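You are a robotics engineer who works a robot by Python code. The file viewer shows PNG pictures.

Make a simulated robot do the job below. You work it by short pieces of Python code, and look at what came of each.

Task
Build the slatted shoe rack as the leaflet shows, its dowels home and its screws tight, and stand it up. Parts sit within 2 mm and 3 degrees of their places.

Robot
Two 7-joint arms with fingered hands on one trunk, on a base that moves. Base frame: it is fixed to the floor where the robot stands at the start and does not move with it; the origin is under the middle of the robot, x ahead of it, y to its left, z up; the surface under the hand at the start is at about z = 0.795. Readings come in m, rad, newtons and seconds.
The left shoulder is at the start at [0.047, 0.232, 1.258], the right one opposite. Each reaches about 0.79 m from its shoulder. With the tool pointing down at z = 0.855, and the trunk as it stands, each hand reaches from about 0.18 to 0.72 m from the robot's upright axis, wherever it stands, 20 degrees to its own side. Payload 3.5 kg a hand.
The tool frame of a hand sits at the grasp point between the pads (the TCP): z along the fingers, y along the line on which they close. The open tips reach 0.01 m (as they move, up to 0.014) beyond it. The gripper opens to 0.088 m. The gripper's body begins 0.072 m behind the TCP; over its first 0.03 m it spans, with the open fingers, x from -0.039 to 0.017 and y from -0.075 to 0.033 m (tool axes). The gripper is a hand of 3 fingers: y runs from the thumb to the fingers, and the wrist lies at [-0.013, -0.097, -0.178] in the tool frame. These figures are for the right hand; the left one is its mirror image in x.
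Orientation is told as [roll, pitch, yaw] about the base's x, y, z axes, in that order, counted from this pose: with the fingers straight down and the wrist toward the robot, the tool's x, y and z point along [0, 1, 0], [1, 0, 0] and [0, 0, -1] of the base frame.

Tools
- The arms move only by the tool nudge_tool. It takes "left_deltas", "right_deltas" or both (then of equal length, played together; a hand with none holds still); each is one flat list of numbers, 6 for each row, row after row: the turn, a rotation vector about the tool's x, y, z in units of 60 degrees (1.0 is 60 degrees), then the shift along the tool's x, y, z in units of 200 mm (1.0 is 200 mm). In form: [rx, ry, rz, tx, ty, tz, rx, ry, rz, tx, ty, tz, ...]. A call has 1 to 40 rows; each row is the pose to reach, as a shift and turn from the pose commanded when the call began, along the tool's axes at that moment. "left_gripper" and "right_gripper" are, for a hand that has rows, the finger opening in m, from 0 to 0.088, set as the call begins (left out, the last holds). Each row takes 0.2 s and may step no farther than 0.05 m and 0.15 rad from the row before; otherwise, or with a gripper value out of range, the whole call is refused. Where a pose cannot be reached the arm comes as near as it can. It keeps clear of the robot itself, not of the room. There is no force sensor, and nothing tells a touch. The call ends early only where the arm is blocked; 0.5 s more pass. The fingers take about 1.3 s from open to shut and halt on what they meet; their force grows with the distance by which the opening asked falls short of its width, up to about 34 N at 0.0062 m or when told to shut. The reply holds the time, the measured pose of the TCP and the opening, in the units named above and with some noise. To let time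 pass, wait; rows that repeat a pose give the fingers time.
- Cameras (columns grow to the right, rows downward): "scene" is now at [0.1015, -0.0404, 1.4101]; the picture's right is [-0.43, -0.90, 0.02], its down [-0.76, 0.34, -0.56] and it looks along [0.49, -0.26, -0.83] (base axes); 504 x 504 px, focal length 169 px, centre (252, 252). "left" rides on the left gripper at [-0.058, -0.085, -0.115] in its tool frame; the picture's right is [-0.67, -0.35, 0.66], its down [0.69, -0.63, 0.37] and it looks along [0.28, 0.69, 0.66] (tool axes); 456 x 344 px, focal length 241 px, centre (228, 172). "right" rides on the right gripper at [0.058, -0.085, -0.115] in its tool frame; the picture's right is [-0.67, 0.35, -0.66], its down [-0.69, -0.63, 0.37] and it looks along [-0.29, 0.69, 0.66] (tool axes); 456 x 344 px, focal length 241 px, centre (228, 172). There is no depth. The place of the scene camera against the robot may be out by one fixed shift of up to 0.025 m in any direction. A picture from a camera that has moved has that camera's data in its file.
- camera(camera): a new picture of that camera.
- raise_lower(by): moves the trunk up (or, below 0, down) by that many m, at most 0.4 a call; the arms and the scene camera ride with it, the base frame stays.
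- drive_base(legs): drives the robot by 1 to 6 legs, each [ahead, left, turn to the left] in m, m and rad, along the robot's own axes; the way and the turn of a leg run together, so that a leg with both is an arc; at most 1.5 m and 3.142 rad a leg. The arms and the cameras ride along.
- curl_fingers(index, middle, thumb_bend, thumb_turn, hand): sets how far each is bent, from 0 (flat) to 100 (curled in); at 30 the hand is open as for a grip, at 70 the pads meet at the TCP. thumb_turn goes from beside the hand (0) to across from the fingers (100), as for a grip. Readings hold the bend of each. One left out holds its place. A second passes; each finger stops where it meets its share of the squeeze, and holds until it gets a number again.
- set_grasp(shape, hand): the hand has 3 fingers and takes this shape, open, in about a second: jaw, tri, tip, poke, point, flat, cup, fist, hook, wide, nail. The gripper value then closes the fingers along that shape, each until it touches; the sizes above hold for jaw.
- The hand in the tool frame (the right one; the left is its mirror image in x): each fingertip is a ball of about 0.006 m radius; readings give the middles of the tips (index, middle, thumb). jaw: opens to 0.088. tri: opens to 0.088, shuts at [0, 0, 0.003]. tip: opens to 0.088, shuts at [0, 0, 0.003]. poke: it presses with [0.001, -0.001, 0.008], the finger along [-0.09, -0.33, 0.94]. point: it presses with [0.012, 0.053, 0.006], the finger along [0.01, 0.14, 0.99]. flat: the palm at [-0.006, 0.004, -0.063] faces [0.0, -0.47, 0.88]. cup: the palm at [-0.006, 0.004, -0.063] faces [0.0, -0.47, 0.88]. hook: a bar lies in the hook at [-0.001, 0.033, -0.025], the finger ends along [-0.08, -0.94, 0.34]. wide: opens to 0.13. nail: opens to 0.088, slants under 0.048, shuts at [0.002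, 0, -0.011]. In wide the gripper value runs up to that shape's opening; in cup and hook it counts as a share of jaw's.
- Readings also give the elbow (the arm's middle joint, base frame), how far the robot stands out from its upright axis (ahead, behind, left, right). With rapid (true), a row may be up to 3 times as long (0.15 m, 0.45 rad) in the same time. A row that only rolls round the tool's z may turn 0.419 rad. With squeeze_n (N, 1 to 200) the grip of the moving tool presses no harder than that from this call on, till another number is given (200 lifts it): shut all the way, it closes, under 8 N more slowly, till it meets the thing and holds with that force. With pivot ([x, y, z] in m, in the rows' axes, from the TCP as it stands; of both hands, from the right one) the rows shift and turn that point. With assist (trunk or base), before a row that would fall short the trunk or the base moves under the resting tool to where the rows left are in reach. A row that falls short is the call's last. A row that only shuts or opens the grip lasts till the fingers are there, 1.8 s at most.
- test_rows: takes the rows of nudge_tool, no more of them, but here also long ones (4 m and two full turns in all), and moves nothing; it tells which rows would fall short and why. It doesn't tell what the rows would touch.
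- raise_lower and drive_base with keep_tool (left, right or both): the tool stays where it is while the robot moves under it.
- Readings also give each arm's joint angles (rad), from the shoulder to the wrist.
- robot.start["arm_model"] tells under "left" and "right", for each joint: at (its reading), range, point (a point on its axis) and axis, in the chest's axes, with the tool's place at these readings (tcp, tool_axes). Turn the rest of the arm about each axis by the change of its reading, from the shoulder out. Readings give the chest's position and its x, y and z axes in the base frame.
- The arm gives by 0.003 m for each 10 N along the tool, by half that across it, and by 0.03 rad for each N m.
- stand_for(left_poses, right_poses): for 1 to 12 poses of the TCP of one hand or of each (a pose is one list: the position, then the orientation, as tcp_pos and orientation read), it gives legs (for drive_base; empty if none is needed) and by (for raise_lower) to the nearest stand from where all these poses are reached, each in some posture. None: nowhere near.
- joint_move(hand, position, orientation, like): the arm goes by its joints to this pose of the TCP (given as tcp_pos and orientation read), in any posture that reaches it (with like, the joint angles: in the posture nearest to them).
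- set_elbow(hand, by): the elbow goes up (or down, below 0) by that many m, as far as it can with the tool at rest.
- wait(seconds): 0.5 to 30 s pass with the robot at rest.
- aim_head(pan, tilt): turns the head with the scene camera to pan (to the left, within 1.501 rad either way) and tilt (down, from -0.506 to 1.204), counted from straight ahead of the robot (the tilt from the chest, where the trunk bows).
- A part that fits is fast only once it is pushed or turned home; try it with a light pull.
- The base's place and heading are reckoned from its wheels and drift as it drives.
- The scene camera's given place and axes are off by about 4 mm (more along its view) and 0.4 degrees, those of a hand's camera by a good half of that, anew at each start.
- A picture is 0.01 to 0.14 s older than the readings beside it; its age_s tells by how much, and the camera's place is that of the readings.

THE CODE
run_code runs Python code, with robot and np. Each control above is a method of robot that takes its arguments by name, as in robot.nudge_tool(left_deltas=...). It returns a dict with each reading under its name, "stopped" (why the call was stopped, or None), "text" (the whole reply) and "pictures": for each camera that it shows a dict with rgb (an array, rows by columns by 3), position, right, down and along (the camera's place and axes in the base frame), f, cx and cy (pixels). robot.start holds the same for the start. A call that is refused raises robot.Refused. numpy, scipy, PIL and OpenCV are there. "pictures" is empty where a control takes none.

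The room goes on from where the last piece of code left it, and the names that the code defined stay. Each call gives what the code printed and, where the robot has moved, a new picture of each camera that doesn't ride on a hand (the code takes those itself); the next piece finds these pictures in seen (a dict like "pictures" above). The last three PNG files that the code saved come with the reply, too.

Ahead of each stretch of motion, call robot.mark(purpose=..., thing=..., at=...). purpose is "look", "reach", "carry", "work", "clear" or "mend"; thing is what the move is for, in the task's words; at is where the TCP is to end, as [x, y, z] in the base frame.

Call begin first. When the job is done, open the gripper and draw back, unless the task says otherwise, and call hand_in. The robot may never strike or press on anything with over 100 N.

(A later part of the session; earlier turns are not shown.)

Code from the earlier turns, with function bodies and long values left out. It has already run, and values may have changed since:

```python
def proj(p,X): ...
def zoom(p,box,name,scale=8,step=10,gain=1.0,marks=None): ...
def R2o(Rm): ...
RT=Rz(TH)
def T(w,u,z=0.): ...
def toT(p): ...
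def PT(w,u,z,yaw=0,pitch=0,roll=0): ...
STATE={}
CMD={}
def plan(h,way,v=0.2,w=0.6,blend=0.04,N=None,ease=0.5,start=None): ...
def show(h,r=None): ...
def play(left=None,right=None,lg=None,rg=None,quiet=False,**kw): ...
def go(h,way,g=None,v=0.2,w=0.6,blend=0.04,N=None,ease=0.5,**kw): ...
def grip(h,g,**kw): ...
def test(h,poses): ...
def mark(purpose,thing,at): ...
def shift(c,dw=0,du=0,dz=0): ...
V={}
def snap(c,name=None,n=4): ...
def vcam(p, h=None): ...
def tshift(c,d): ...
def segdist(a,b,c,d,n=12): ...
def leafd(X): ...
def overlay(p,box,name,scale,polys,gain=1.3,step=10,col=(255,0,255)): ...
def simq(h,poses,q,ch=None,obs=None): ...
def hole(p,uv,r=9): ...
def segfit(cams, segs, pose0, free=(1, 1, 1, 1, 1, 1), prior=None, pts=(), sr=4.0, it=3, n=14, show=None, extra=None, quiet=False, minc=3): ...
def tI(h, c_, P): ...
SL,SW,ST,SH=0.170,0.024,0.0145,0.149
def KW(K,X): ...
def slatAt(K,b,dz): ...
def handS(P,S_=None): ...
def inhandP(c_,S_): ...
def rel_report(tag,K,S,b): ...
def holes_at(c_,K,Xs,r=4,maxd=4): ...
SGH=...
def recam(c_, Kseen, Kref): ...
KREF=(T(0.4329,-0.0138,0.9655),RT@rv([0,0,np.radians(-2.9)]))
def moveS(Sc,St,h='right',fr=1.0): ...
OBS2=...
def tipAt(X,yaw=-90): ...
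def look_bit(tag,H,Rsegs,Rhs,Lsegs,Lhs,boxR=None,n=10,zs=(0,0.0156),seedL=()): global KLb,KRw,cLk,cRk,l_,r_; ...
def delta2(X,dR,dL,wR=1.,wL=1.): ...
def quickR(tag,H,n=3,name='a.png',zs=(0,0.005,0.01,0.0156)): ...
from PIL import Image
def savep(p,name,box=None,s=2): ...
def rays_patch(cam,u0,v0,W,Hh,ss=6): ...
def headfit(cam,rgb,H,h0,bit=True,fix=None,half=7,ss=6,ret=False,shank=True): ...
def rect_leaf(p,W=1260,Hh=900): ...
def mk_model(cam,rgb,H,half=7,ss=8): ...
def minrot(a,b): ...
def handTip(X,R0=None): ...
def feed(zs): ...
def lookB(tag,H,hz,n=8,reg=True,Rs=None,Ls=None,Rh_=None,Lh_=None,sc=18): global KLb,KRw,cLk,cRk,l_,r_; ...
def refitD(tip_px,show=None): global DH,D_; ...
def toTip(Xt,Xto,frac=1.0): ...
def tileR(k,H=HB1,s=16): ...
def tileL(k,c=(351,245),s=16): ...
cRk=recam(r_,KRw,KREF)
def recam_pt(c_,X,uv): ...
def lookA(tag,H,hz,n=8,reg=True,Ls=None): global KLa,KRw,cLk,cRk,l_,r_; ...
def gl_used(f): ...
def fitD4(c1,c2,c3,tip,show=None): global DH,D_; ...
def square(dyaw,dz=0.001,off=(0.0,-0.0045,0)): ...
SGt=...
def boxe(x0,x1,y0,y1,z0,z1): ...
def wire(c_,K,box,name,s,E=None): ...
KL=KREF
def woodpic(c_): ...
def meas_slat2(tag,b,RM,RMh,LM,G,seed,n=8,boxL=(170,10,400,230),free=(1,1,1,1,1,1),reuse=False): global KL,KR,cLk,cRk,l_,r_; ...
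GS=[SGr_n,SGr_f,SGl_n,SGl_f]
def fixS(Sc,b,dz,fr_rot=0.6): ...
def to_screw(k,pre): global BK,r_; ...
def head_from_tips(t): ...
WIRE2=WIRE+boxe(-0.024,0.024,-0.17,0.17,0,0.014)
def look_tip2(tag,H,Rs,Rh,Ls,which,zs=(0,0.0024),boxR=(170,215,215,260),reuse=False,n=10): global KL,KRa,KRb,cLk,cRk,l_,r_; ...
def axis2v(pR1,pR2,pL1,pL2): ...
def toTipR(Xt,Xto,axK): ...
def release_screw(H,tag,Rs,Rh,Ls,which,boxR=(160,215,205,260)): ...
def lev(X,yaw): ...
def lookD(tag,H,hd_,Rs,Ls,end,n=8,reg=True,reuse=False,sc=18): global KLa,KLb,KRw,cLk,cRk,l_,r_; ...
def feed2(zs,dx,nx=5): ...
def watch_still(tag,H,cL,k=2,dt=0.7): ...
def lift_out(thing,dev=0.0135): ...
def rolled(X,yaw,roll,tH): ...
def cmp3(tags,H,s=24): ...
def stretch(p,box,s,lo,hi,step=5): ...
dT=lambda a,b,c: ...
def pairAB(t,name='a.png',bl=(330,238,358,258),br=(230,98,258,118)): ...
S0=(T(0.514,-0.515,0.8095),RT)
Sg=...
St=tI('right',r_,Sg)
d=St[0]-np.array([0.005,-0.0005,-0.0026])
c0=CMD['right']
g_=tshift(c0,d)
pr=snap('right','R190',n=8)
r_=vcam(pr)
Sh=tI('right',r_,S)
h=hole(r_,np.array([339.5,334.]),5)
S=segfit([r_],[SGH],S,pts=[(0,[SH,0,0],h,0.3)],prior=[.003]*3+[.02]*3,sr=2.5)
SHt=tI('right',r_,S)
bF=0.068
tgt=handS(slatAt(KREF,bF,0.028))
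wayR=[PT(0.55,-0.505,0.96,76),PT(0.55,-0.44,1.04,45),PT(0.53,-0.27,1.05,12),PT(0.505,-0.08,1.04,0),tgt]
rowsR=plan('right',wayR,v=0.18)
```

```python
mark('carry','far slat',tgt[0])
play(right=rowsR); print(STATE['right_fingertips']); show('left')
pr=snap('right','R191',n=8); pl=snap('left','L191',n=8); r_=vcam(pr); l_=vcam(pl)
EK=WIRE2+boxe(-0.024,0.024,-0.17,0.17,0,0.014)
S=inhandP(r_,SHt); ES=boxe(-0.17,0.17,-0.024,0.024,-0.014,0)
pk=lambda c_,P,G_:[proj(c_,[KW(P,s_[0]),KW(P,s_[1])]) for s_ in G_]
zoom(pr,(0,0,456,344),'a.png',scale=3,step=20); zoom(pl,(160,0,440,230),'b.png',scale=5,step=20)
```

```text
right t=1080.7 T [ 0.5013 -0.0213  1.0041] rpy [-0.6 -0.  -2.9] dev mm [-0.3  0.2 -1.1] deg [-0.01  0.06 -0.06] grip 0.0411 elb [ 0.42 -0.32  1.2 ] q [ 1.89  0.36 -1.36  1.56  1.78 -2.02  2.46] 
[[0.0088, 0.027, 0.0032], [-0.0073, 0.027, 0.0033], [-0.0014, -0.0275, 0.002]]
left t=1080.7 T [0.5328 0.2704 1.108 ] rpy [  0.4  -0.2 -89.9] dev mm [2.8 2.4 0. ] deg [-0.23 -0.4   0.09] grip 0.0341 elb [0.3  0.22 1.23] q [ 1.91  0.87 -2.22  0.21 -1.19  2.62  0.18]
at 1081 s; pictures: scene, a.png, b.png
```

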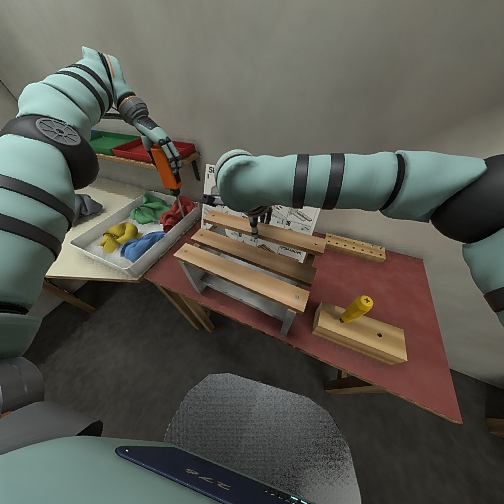

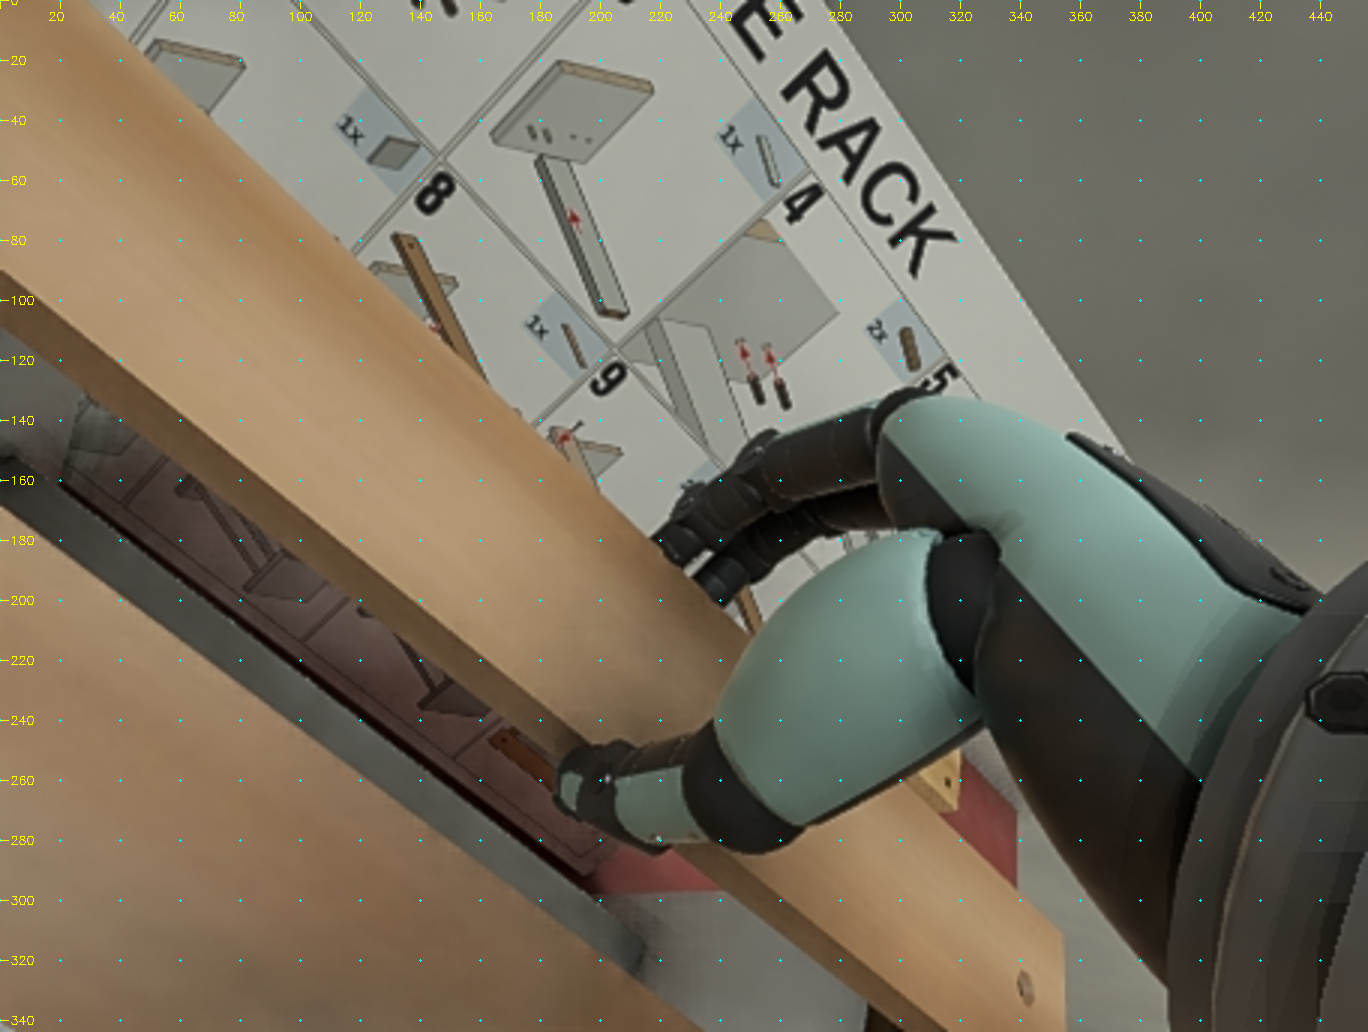

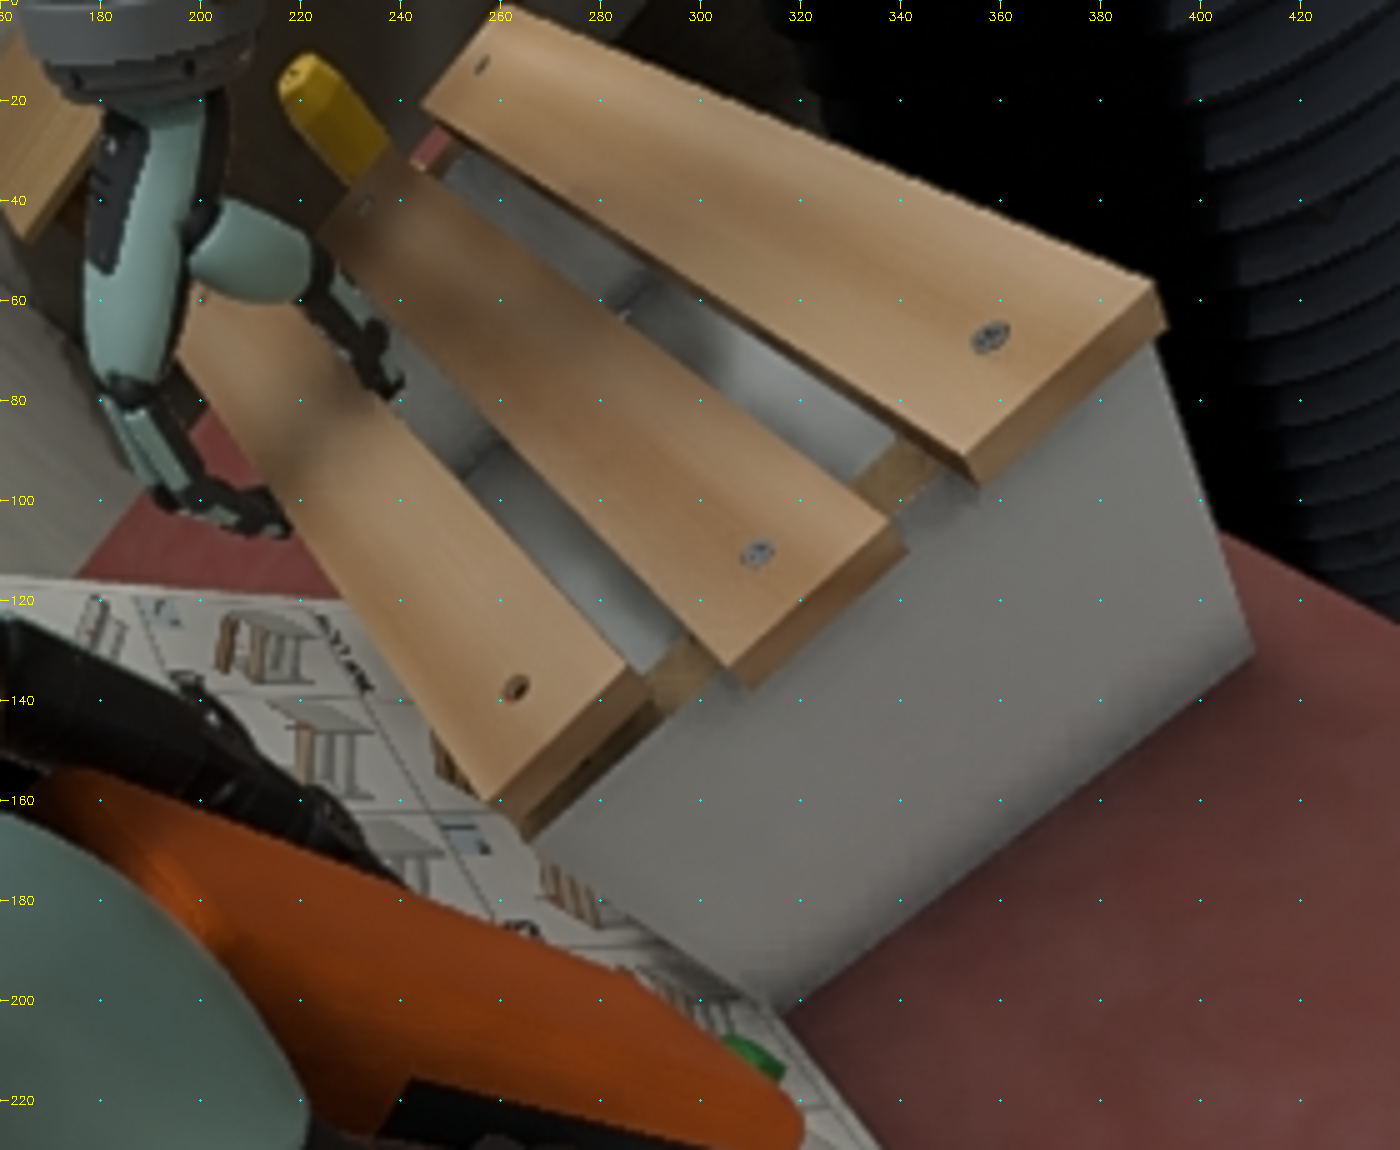

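```python
c0=vcam(V['L189'])
LF0=[([0.035,0.158,0],[0.09,0.158,0]),([0.035,0.14,0],[0.09,0.14,0]),([-0.095,0.158,-0.02],[-0.095,0.158,-0.16]),([-0.09,0.158,-0.17],[0.07,0.158,-0.17]),([0.095,0.158,-0.01],[0.095,0.158,-0.09],8),([0.095,-0.14,-0.02],[0.095,-0.14,-0.15]),([0.03,-0.14,0],[0.09,-0.14,0],8)]
K=segfit([c0],[LF0],KL,prior=[.003]*3+[.005]*3,sr=4,quiet=True,it=2)
HS=[[0.068,0.149,0],[0.068,-0.149,0],[0,0.149,0.014],[0,-0.149,0.014],[-0.068,0.149,0.014],[-0.068,-0.149,0.014]]
print([proj(c0,KW(K,X)).round(1).tolist() for X in HS])
ims=[]
for X in HS:
    u=proj(c0,KW(K,X)); ui=u.astype(int); ims.append(zoom(c0,(ui[0]-8,ui[1]-8,ui[0]+9,ui[1]+9),None,scale=24,gain=1.3,step=5,marks=[u]))
Image.fromarray(np.vstack([np.hstack(ims[0::2]),np.hstack(ims[1::2])])).save('a.png')
K=segfit([c0],[LF0],K,prior=[.003]*3+[.005]*3,sr=2.5); KL0=K
overlay(c0,(160,0,440,230),'b.png',5,pk(c0,K,LF0+boxe(-0.024,0.024,-0.17,0.17,0.014,0.014)+boxe(-0.092,-0.044,-0.17,0.17,0.014,0.014)),step=50)
```

```text
[[276.9, 154.1], [214.7, 70.2], [312.3, 112.0], [231.9, 39.8], [359.7, 68.1], [255.6, 11.1]]
fit T [ 0.4353 -0.0143  0.97  ] d mm [-0.3 -1.2 -1.9] deg [ 0.23 -0.04  0.12] sd [0.21 0.41 0.64 0.09 0.1  0.06] | 0:14 0.08/0.06 0:14 -0.07/0.14 0:14 0.04/0.09 0:14 -0.08/0.03 0:8 -0.37/0.67 0:14 0.00/0.03 0:8 0.85/0.87 | pts []
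at 1081 s; pictures: a.png, b.png
```

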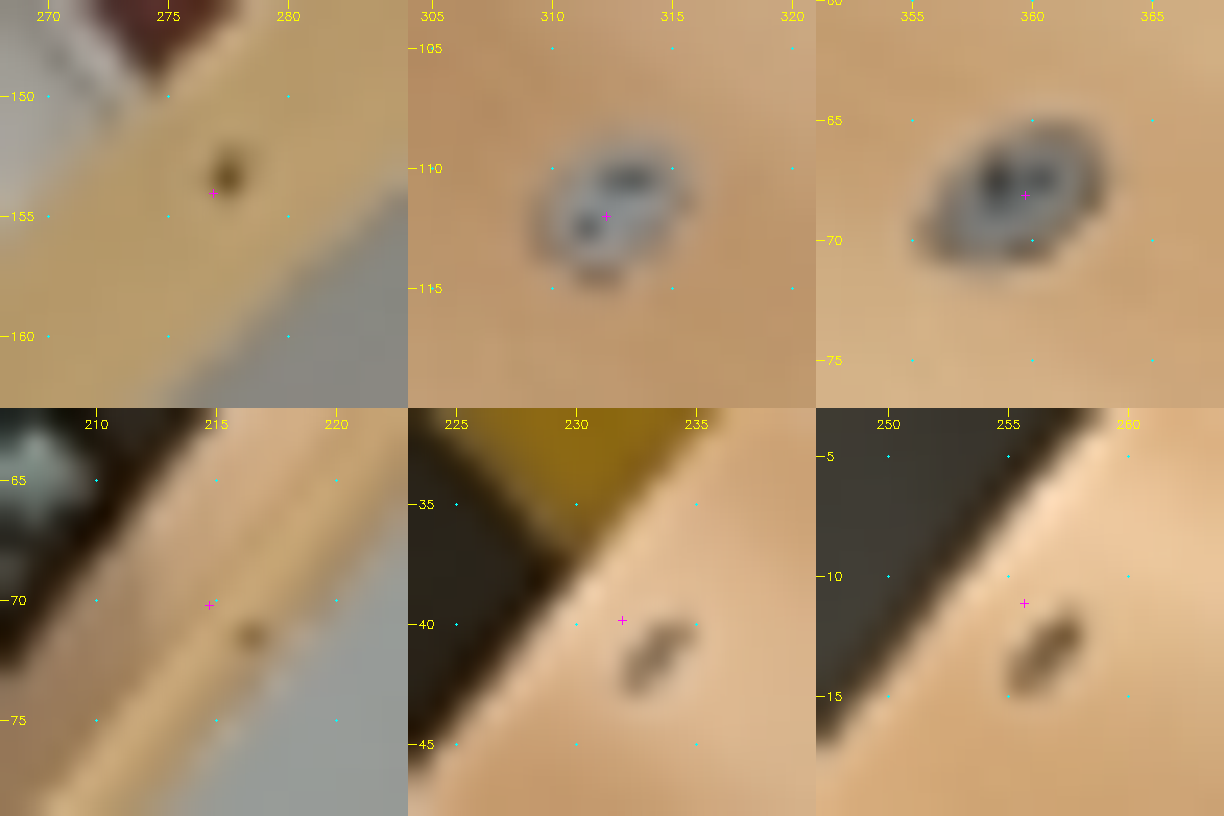

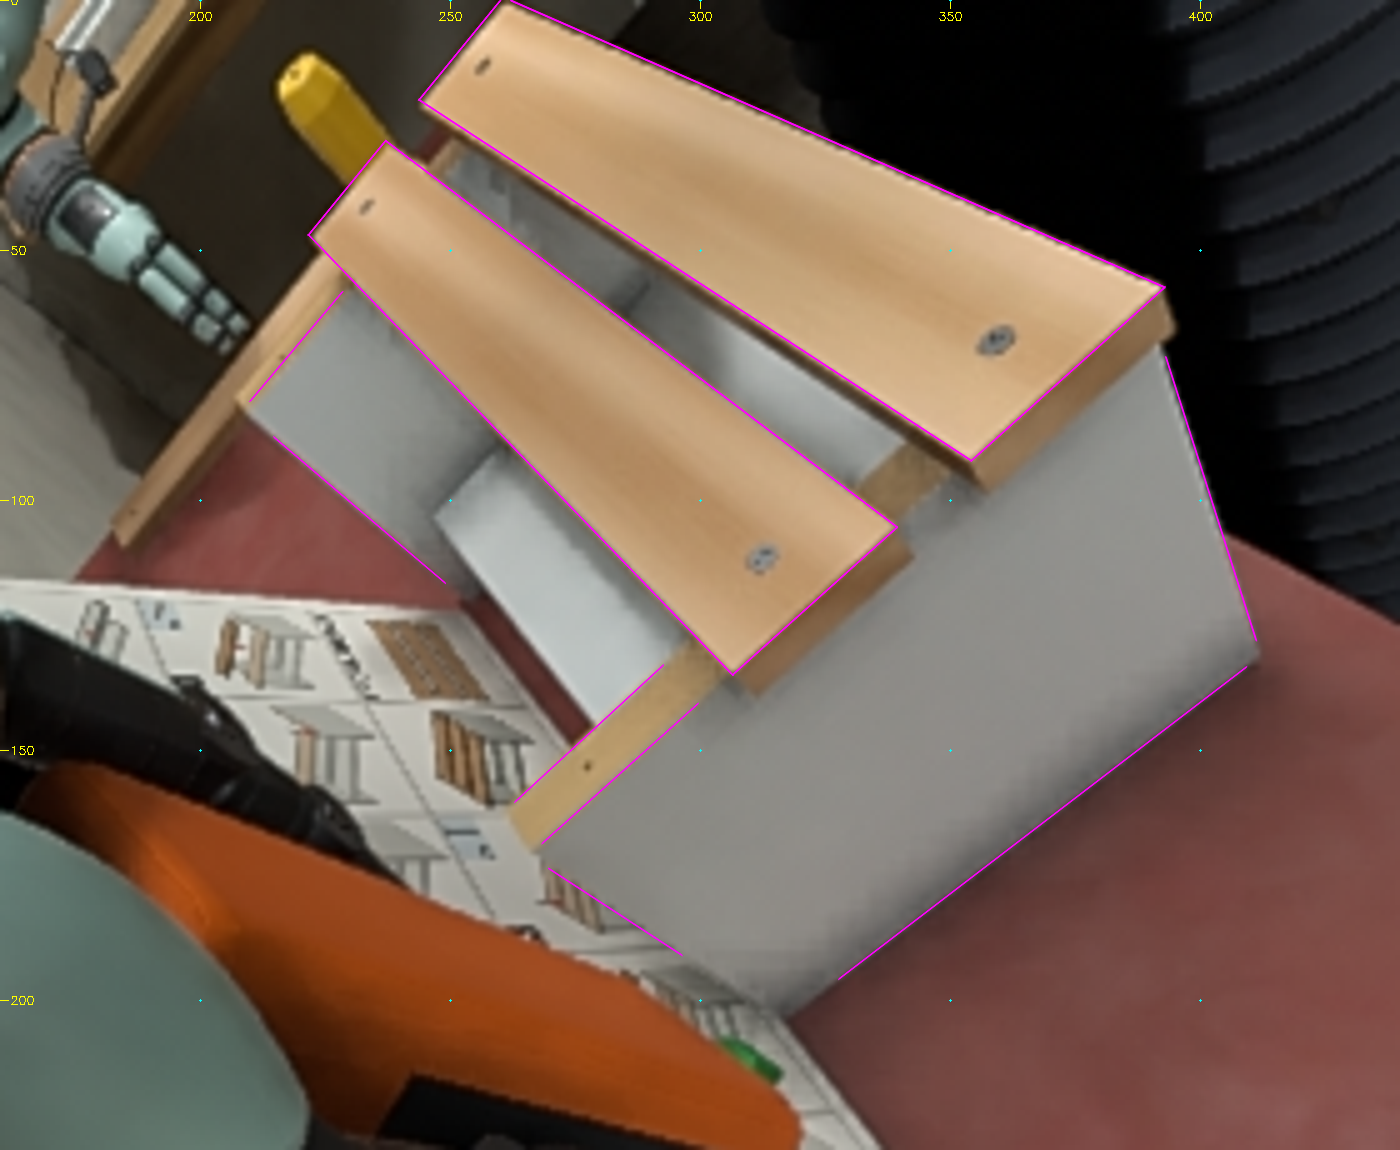

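```python
PX=[(277.5,153.3),(216.4,71.5),(312.5,111.7),(233.4,41.4),(359.3,68.1),(256.6,13.3)]
pts=[(0,X,p,0.15) for X,p in zip(HS,PX)]
LF1=[LF0[i] for i in (0,1,2,3,5)]
K=segfit([c0],[LF1],KL0,pts=pts,prior=[.004]*3+[.01]*3,sr=2.5,quiet=True); K=segfit([c0],[LF1],K,pts=pts,prior=[.004]*3+[.01]*3,sr=2.5); KL0=K
cK0=recam(c0,K,KREF)
SE=[([-0.16,-0.024,0],[0.16,-0.024,0]),([-0.16,0.024,0],[0.16,0.024,0]),([-0.17,-0.02,0],[-0.17,0.02,0],8),([0.17,-0.02,0],[0.17,0.02,0],8)]
FIX={}
for b in (-0.068,0.0):
    S=slatAt(KREF,b,0.0)
    S=segfit([cK0],[SE],S,free=(1,1,0,0,0,1),prior=[.003]*3+[.02]*3,sr=2.5); rel_report('slat %g'%b,KREF,S,b); FIX[b]=S
```

```text
fit T [ 0.435  -0.0157  0.9676] d mm [-0. -0. -0.] deg [-0.  0.  0.] sd [0.11 0.2  0.27 0.04 0.06 0.04] | 0:14 0.01/0.09 0:14 -0.04/0.15 0:14 -0.15/0.15 0:14 0.10/0.05 0:14 0.10/0.06 | pts [[0.2, 0.1], [-0.2, 0.0], [0.1, -0.2], [-0.2, 0.1], [0.0, -0.0], [0.1, -0.2]]
fit T [ 0.3651 -0.0102  0.9795] d mm [0.1 0.2 0. ] deg [0.   0.   0.04] sd [0.13 0.15 0.07] | 0:13 0.29/0.10 0:14 -0.20/0.05 0:8 -0.07/0.03 0:7 0.31/0.06 | pts []
slat -0.068 A hole off (w,u,z) mm [0.02 0.21 0.  ] B [0.21 0.21 0.  ] roll deg 0.00
fit T [ 0.4329 -0.0138  0.9795] d mm [-0.  0.  0.] deg [ 0.    0.   -0.09] sd [0.11 0.17 0.06] | 0:14 0.09/0.10 0:14 -0.10/0.07 0:8 -0.11/0.05 0:8 0.35/0.08 | pts []
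slat 0 A hole off (w,u,z) mm [0.18 0.01 0.  ] B [-0.27  0.01  0.  ] roll deg 0.00
at 1081 s; pictures: none, as the robot has not moved
```

```python
wire(r_,KREF,(0,0,456,344),'a.png',3,E=EK)
KLs=KL0
LF=[([-0.095,0.158,-0.02],[-0.095,0.158,-0.16]),([-0.09,0.158,-0.17],[0.07,0.158,-0.17]),([-0.092,-0.13,0.014],[-0.092,0.16,0.014]),([-0.044,-0.15,0.014],[-0.044,0.16,0.014]),([-0.088,0.17,0.014],[-0.048,0.17,0.014],8),([-0.024,-0.1,0.014],[-0.024,0.13,0.014]),([0.024,-0.03,0.014],[0.024,0.13,0.014]),([-0.02,0.17,0.014],[0.02,0.17,0.014],8),([-0.085,-0.17,0.014],[-0.048,-0.17,0.014],6)]
K=segfit([l_],[LF],KL0,prior=[.003]*3+[.005]*3,sr=4,quiet=True,it=2); K=segfit([l_],[LF],K,prior=[.003]*3+[.005]*3,sr=2.5); KL=K
K2=segfit([c0],[LF],KL0,prior=[.003]*3+[.005]*3,sr=2.5)
overlay(l_,(160,0,440,230),'b.png',5,pk(l_,KL,LF),step=50)
```

```text
fit T [ 0.4351 -0.0149  0.9669] d mm [ 0. -0. -0.] deg [-0.   -0.    0.01] sd [0.11 0.21 0.29 0.04 0.08 0.05] | 0:14 -0.10/0.12 0:14 0.10/0.05 0:14 -0.11/0.08 0:14 0.29/0.04 0:8 -0.10/0.03 0:14 -0.01/0.07 0:14 -0.01/0.11 0:8 0.10/0.04 0:5 -0.11/0.04 | pts []
fit T [ 0.4352 -0.0153  0.9682] d mm [0.2 0.4 0.6] deg [-0.1   0.03  0.  ] sd [0.11 0.21 0.28 0.04 0.08 0.05] | 0:14 -0.10/0.13 0:14 0.10/0.05 0:14 -0.10/0.10 0:14 0.30/0.05 0:8 -0.05/0.05 0:14 -0.10/0.09 0:14 0.00/0.07 0:8 0.05/0.05 0:5 -0.10/0.05 | pts []
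at 1081 s; pictures: a.png, b.png
```

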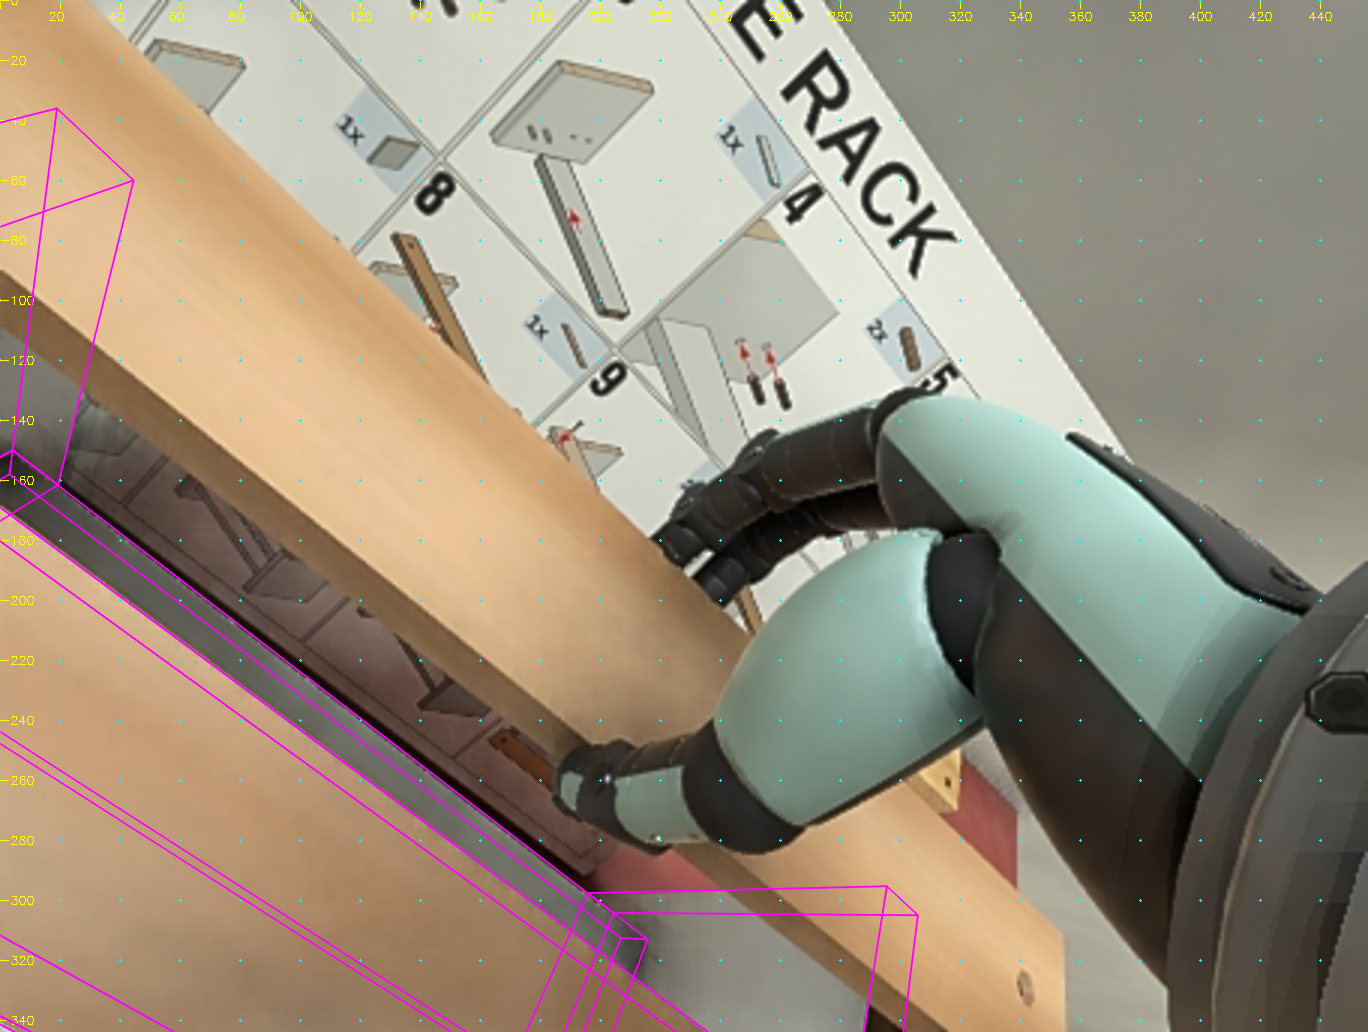

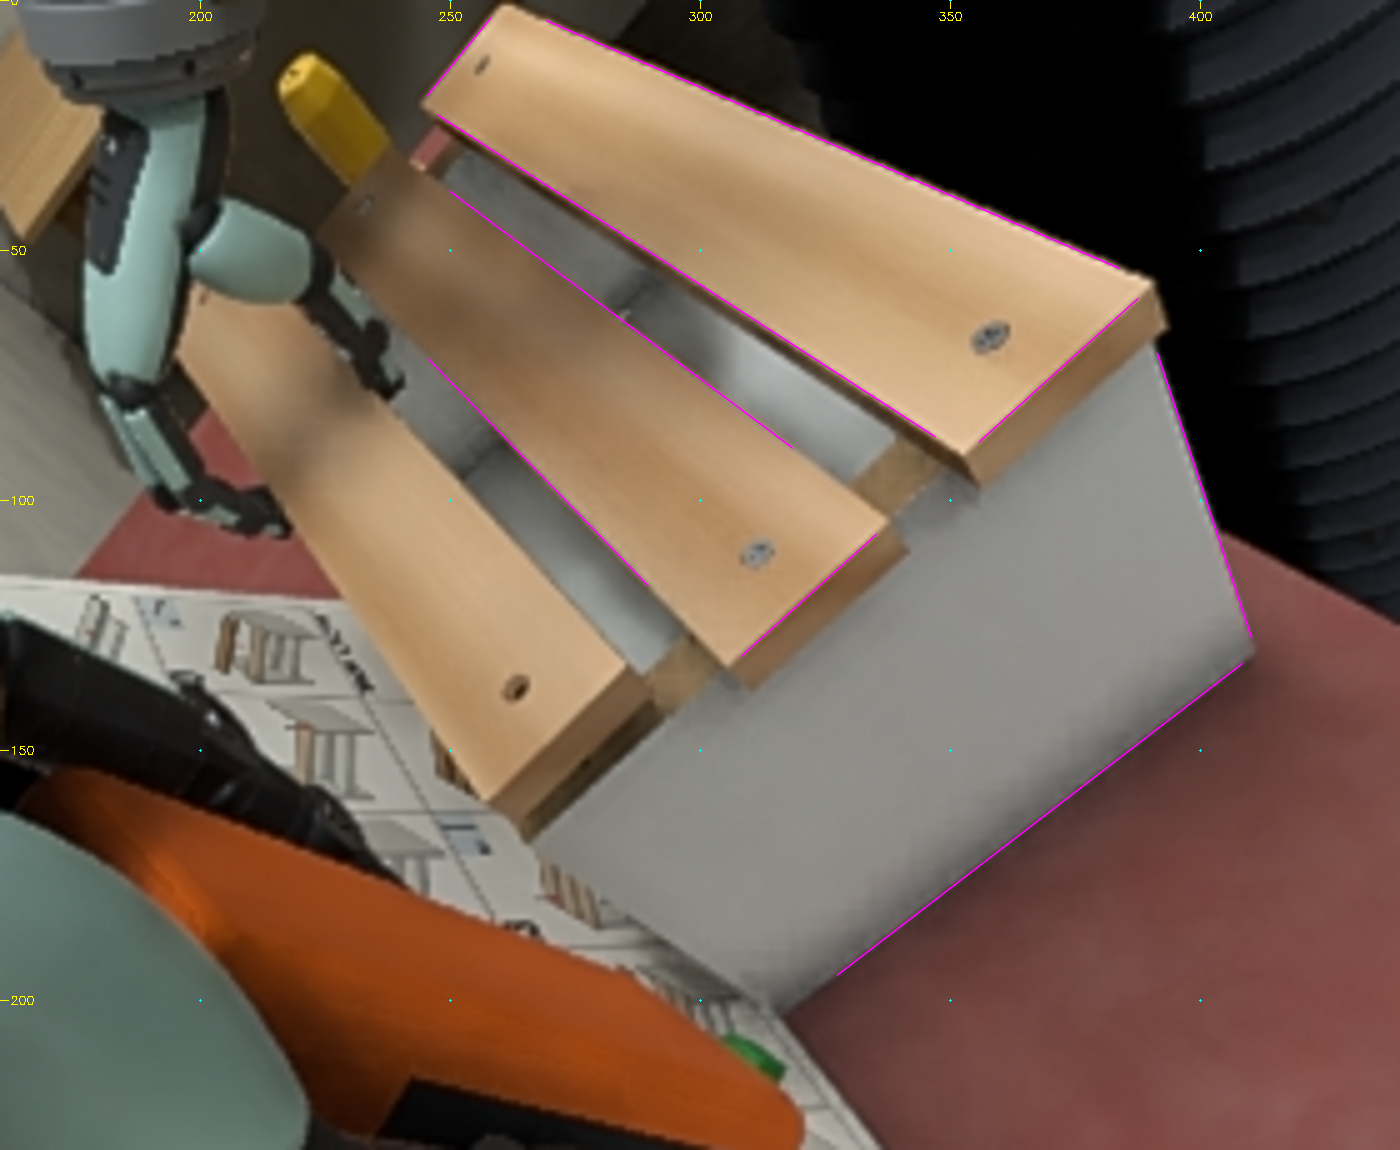

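```python
for y in (0.1,0.08,0.06,0.0,-0.04,-0.06,-0.08): print(y,proj(r_,KW(KREF,[0.024,y,0.014])).round(0))
for z in (-0.05,-0.08,-0.12,-0.16): print(z,proj(r_,KW(KREF,[0.095,-0.14,z])).round(0))
for x in (0.05,0.06,0.07,0.08): print(x,proj(r_,KW(KREF,[x,-0.14,0])).round(0))
print([ (y,proj(r_,KW(KREF,[0.077,y,-0.1303])).round(0)) for y in (0.1,-0.1)])
print(WIRE2[24:48])
```

```text
0.1 [-11. 161.]
0.08 [ 29. 191.]
0.06 [ 66. 218.]
0.0 [156. 284.]
-0.04 [204. 320.]
-0.06 [225. 336.]
-0.08 [245. 351.]
-0.05 [258. 296.]
-0.08 [239. 297.]
-0.12 [218. 297.]
-0.16 [200. 297.]
0.05 [287. 347.]
0.06 [289. 334.]
0.07 [291. 322.]
0.08 [293. 311.]
[(0.1, array([ 43., 185.])), (-0.1, array([185., 294.]))]
[([-0.075, -0.14, -0.1303], [-0.017, -0.14, -0.1303]), ([-0.075, -0.14, -0.1123], [-0.017, -0.14, -0.1123]), ([-0.075, 0.14, -0.1303], [-0.017, 0.14, -0.1303]), ([-0.075, 0.14, -0.1123], [-0.017, 0.14, -0.1123]), ([-0.075, -0.14, -0.1303], [-0.075, 0.14, -0.1303]), ([-0.075, -0.14, -0.1123], [-0.075, 0.14, -0.1123]), ([-0.017, -0.14, -0.1303], [-0.017, 0.14, -0.1303]), ([-0.017, -0.14, -0.1123], [-0.017, 0.14, -0.1123]), ([-0.075, -0.14, -0.1303], [-0.075, -0.14, -0.1123]), ([-0.075, 0.14, -0.1303], [-0.075, 0.14, -0.1123]), ([-0.017, -0.14, -0.1303], [-0.017, -0.14, -0.1123]), ([-0.017, 0.14, -0.1303], [-0.017, 0.14, -0.1123]), ([0.017, -0.14, -0.1303], [0.075, -0.14, -0.1303]), ([0.017, -0.14, -0.1123], [0.075, -0.14, -0.1123]), ([0.017, 0.14, -0.1303], [0.075, 0.14, -0.1303]), ([0.017, 0.14, -0.1123], [0.075, 0.14, -0.1123]), ([0.017, -0.14, -0.1303], [0.017, 0.14, -0.1303]), ([0.017, -0.14, -0.1123], [0.017, 0.14, -0.1123]), ([0.075, -0.14, -0.1303], [0.075, 0.14, -0.1303]), ([0.075, -0.14, -0.1123], [0.075, 0.14, -0.1123]), ([0.017, -0.14, -0.1303], [0.017, -0.14, -0.1123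]), ([0.017, 0.14, -0.1303], [0.017, 0.14, -0.1123]), ([0.075, -0.14, -0.1303], [0.075, -0.14, -0.1123]), ([0.075, 0.14, -0.1303], [0.075, 0.14, -0.1123])]
at 1081 s; pictures: none, as the robot has not moved
```

```python
RF=[([0.024,0.085,0.014],[0.024,-0.06,0.014]),([0.095,-0.14,-0.09],[0.095,-0.14,-0.155],8),([0.075,0.08,-0.1123],[0.075,-0.09,-0.1123])]
GF=[GS[0],GS[1],[([-0.16,-0.024,0],[-0.04,-0.024,0]),([0.04,0.024,0],[0.1,0.024,0],6),([-0.17,-0.02,0],[-0.17,0.02,0],8)],[([-0.16,0.024,0],[-0.04,0.024,0])]]
KR=KREF
Sc,off=meas_slat2('191',bF,RF,[],LF,GF,None,reuse=True,boxL=(170,10,400,230))
```

```text
fit T [ 0.4329 -0.0133  0.9656] d mm [-0.   0.4  0.2] deg [-0.08  0.02 -0.02] sd [0.66 1.63 2.47 0.22 0.06 0.08] | 0:14 0.00/0.10 0:8 -0.05/0.14 0:14 -0.01/0.06 | pts []
fit T [ 0.4351 -0.0149  0.9669] d mm [-0. -0. -0.] deg [ 0.  0. -0.] sd [0.11 0.21 0.28 0.04 0.08 0.05] | 0:14 -0.10/0.12 0:14 0.10/0.05 0:14 -0.10/0.08 0:14 0.30/0.05 0:8 -0.10/0.04 0:14 0.00/0.08 0:14 0.00/0.10 0:8 0.09/0.04 0:5 -0.09/0.00 | pts []
fit T [ 0.5007 -0.0179  1.0055] d mm [-0. -0.  0.] deg [0.   0.02 0.  ] sd [0.09 0.24 0.15 0.03 0.15 0.03] | 0:6 0.15/0.12 0:14 0.01/0.05 0:5 -0.10/0.04 0:5 -0.07/0.10 0:8 0.05/0.11 0:5 -0.21/0.12 1:14 -0.00/0.35 2:14 0.10/0.21 2:6 -0.00/0.05 2:8 -0.02/0.05 3:14 0.10/0.37 | pts []
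holes px L [263.2 137.8] R [341.9 329.3]
joint A hole off (w,u,z) mm [-3.75 -0.99 23.72] B [ 3.46 -0.86 28.21] roll deg 0.10
at 1081 s; pictures: a.png, b.png
```

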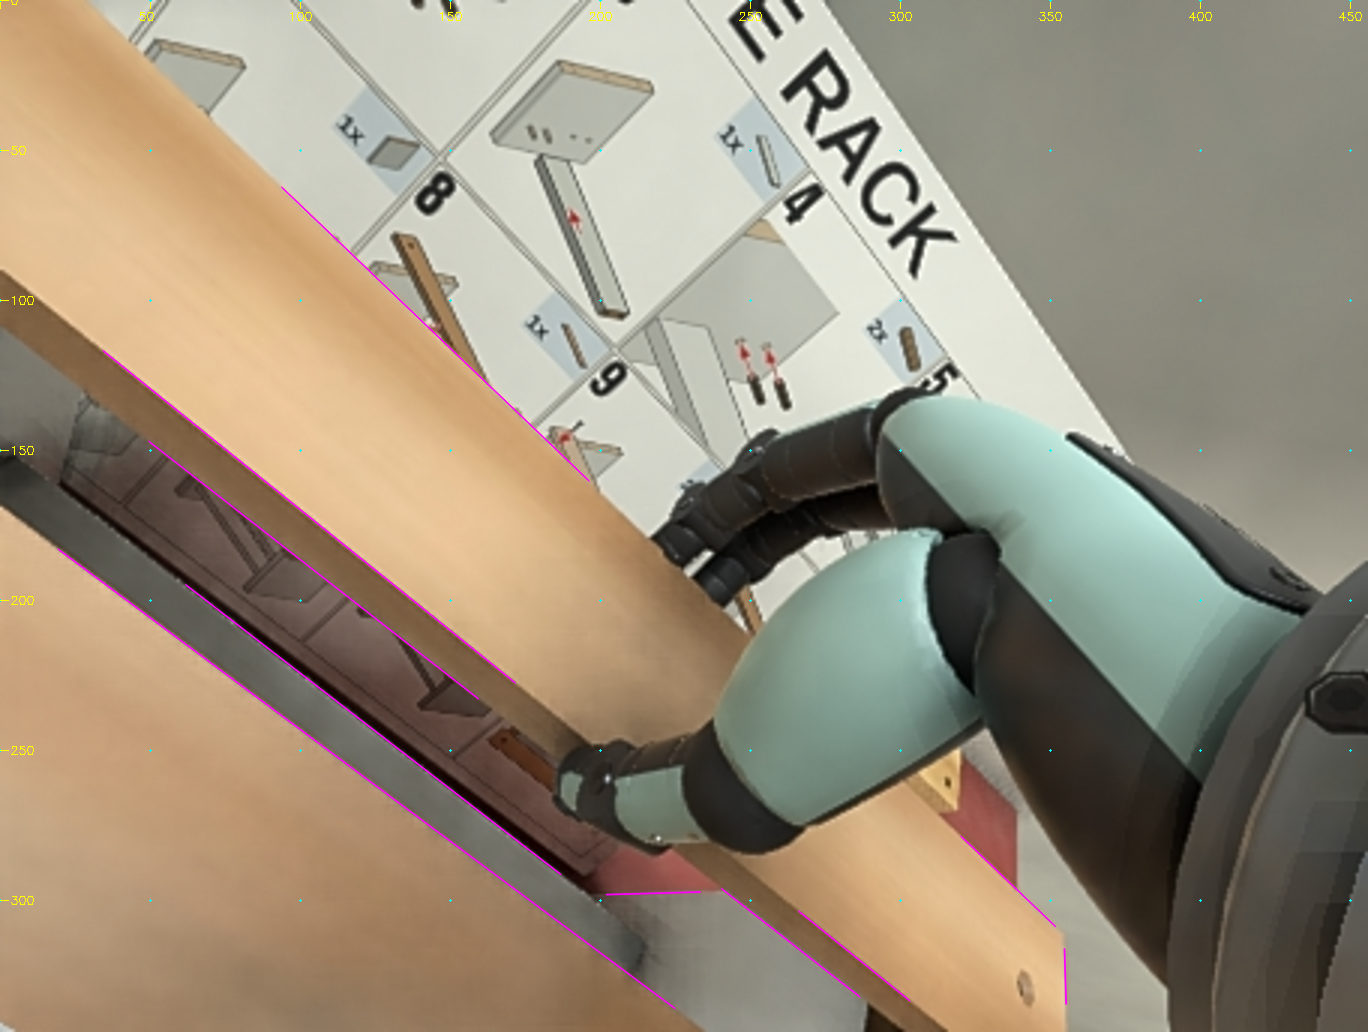

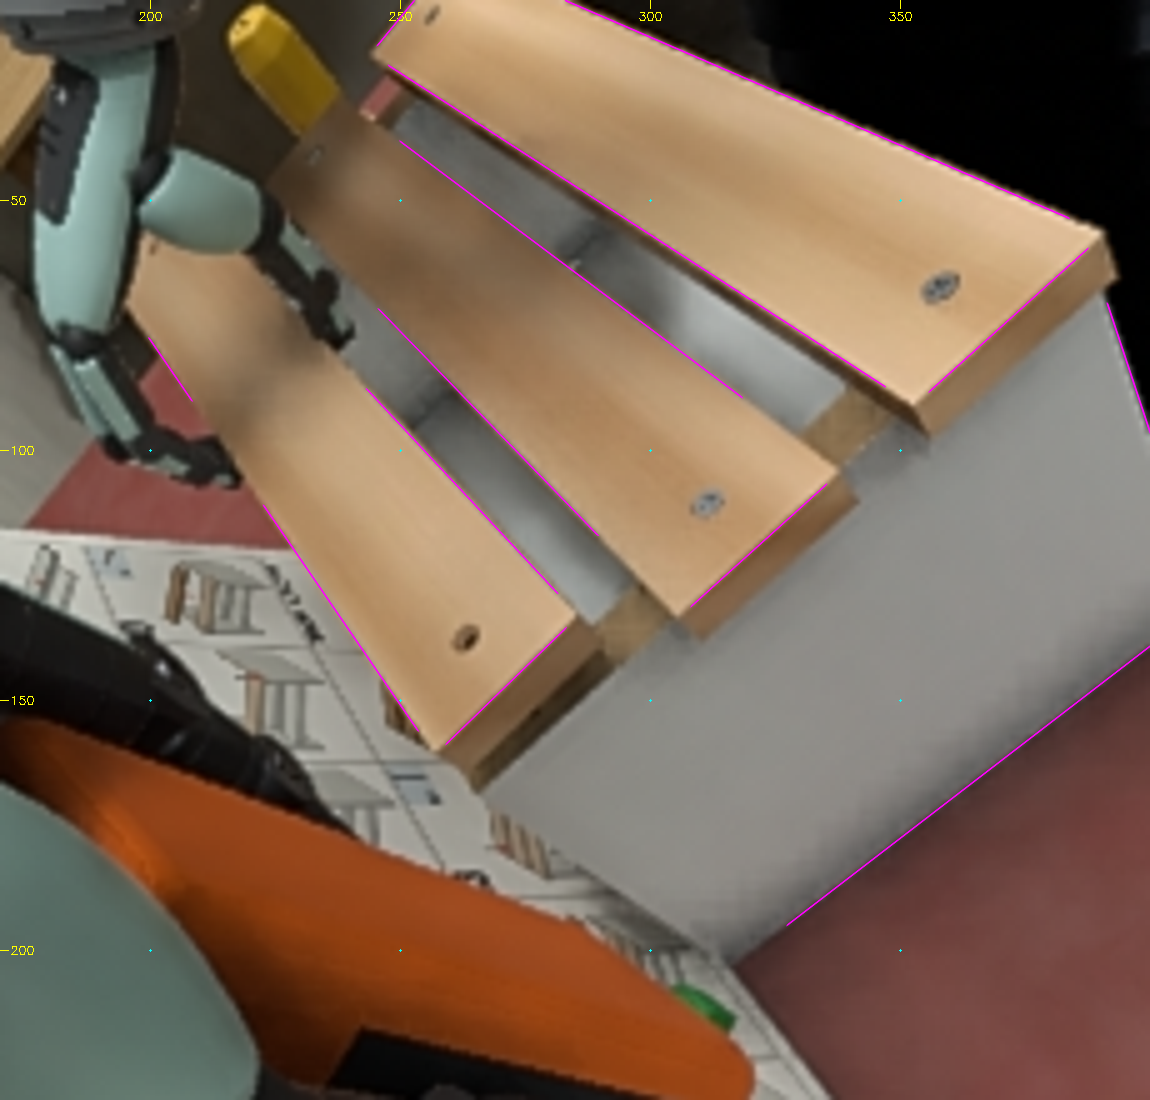

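```python
St=slatAt(KREF,bF,0.003); tg=moveS(Sc,St); mid=moveS(Sc,slatAt(KREF,bF,0.014))
play(right=plan('right',[mid,tg],v=0.04,blend=0.005)); print(STATE['right_fingertips'])
SHt=tI('right',cRk,Sc) if False else SHt
Sc,off=meas_slat2('192',bF,RF,[],LF,GF,St,boxL=(170,10,400,230))
```

```text
right t=1082.3 T [ 0.5013 -0.0212  0.9818] rpy [ 0.2 -0.2 -4.3] dev mm [-0.4 -0.4 -0.4] deg [-0.09 -0.06 -0.11] grip 0.0413 elb [ 0.42 -0.31  1.19] q [ 1.86  0.35 -1.39  1.56  1.74 -2.    2.5 ] 
[[0.0088, 0.027, 0.0032], [-0.0077, 0.0263, 0.003], [-0.0014, -0.0275, 0.002]]
fit T [ 0.433  -0.0134  0.9655] d mm [ 0.   0.  -0.1] deg [-0.    0.01 -0.  ] sd [0.74 1.75 2.43 0.21 0.05 0.08] | 0:14 0.01/0.12 0:6 -0.03/0.16 0:14 0.00/0.14 | pts []
fit T [ 0.4353 -0.0147  0.9671] d mm [-0. -0. -0.] deg [-0. -0. -0.] sd [0.12 0.22 0.29 0.04 0.08 0.05] | 0:14 -0.10/0.16 0:14 0.09/0.06 0:14 -0.10/0.09 0:14 0.30/0.05 0:8 -0.09/0.03 0:14 0.00/0.11 0:14 0.00/0.37 0:8 0.10/0.04 0:5 -0.10/0.05 | pts []
fit T [ 0.5006 -0.0177  0.9834] d mm [-0.  0.  0.] deg [ 0.    0.01 -0.  ] sd [0.09 0.24 0.16 0.04 0.15 0.03] | 0:6 0.10/0.07 0:14 0.02/0.03 0:5 -0.00/0.05 0:5 -0.09/0.13 0:8 0.00/0.21 0:5 -0.21/0.05 1:14 0.01/0.11 2:14 0.05/0.46 2:6 0.14/0.05 2:8 0.00/0.04 3:14 -0.00/0.27 | pts []
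holes px L [268.6 147.9] R [342.4 332.4]
joint A hole off (w,u,z) mm [ 2.15 -0.5   3.47] B [-2.44 -0.47  4.35] roll deg -0.10
at 1082 s; pictures: scene, a.png, b.png
```

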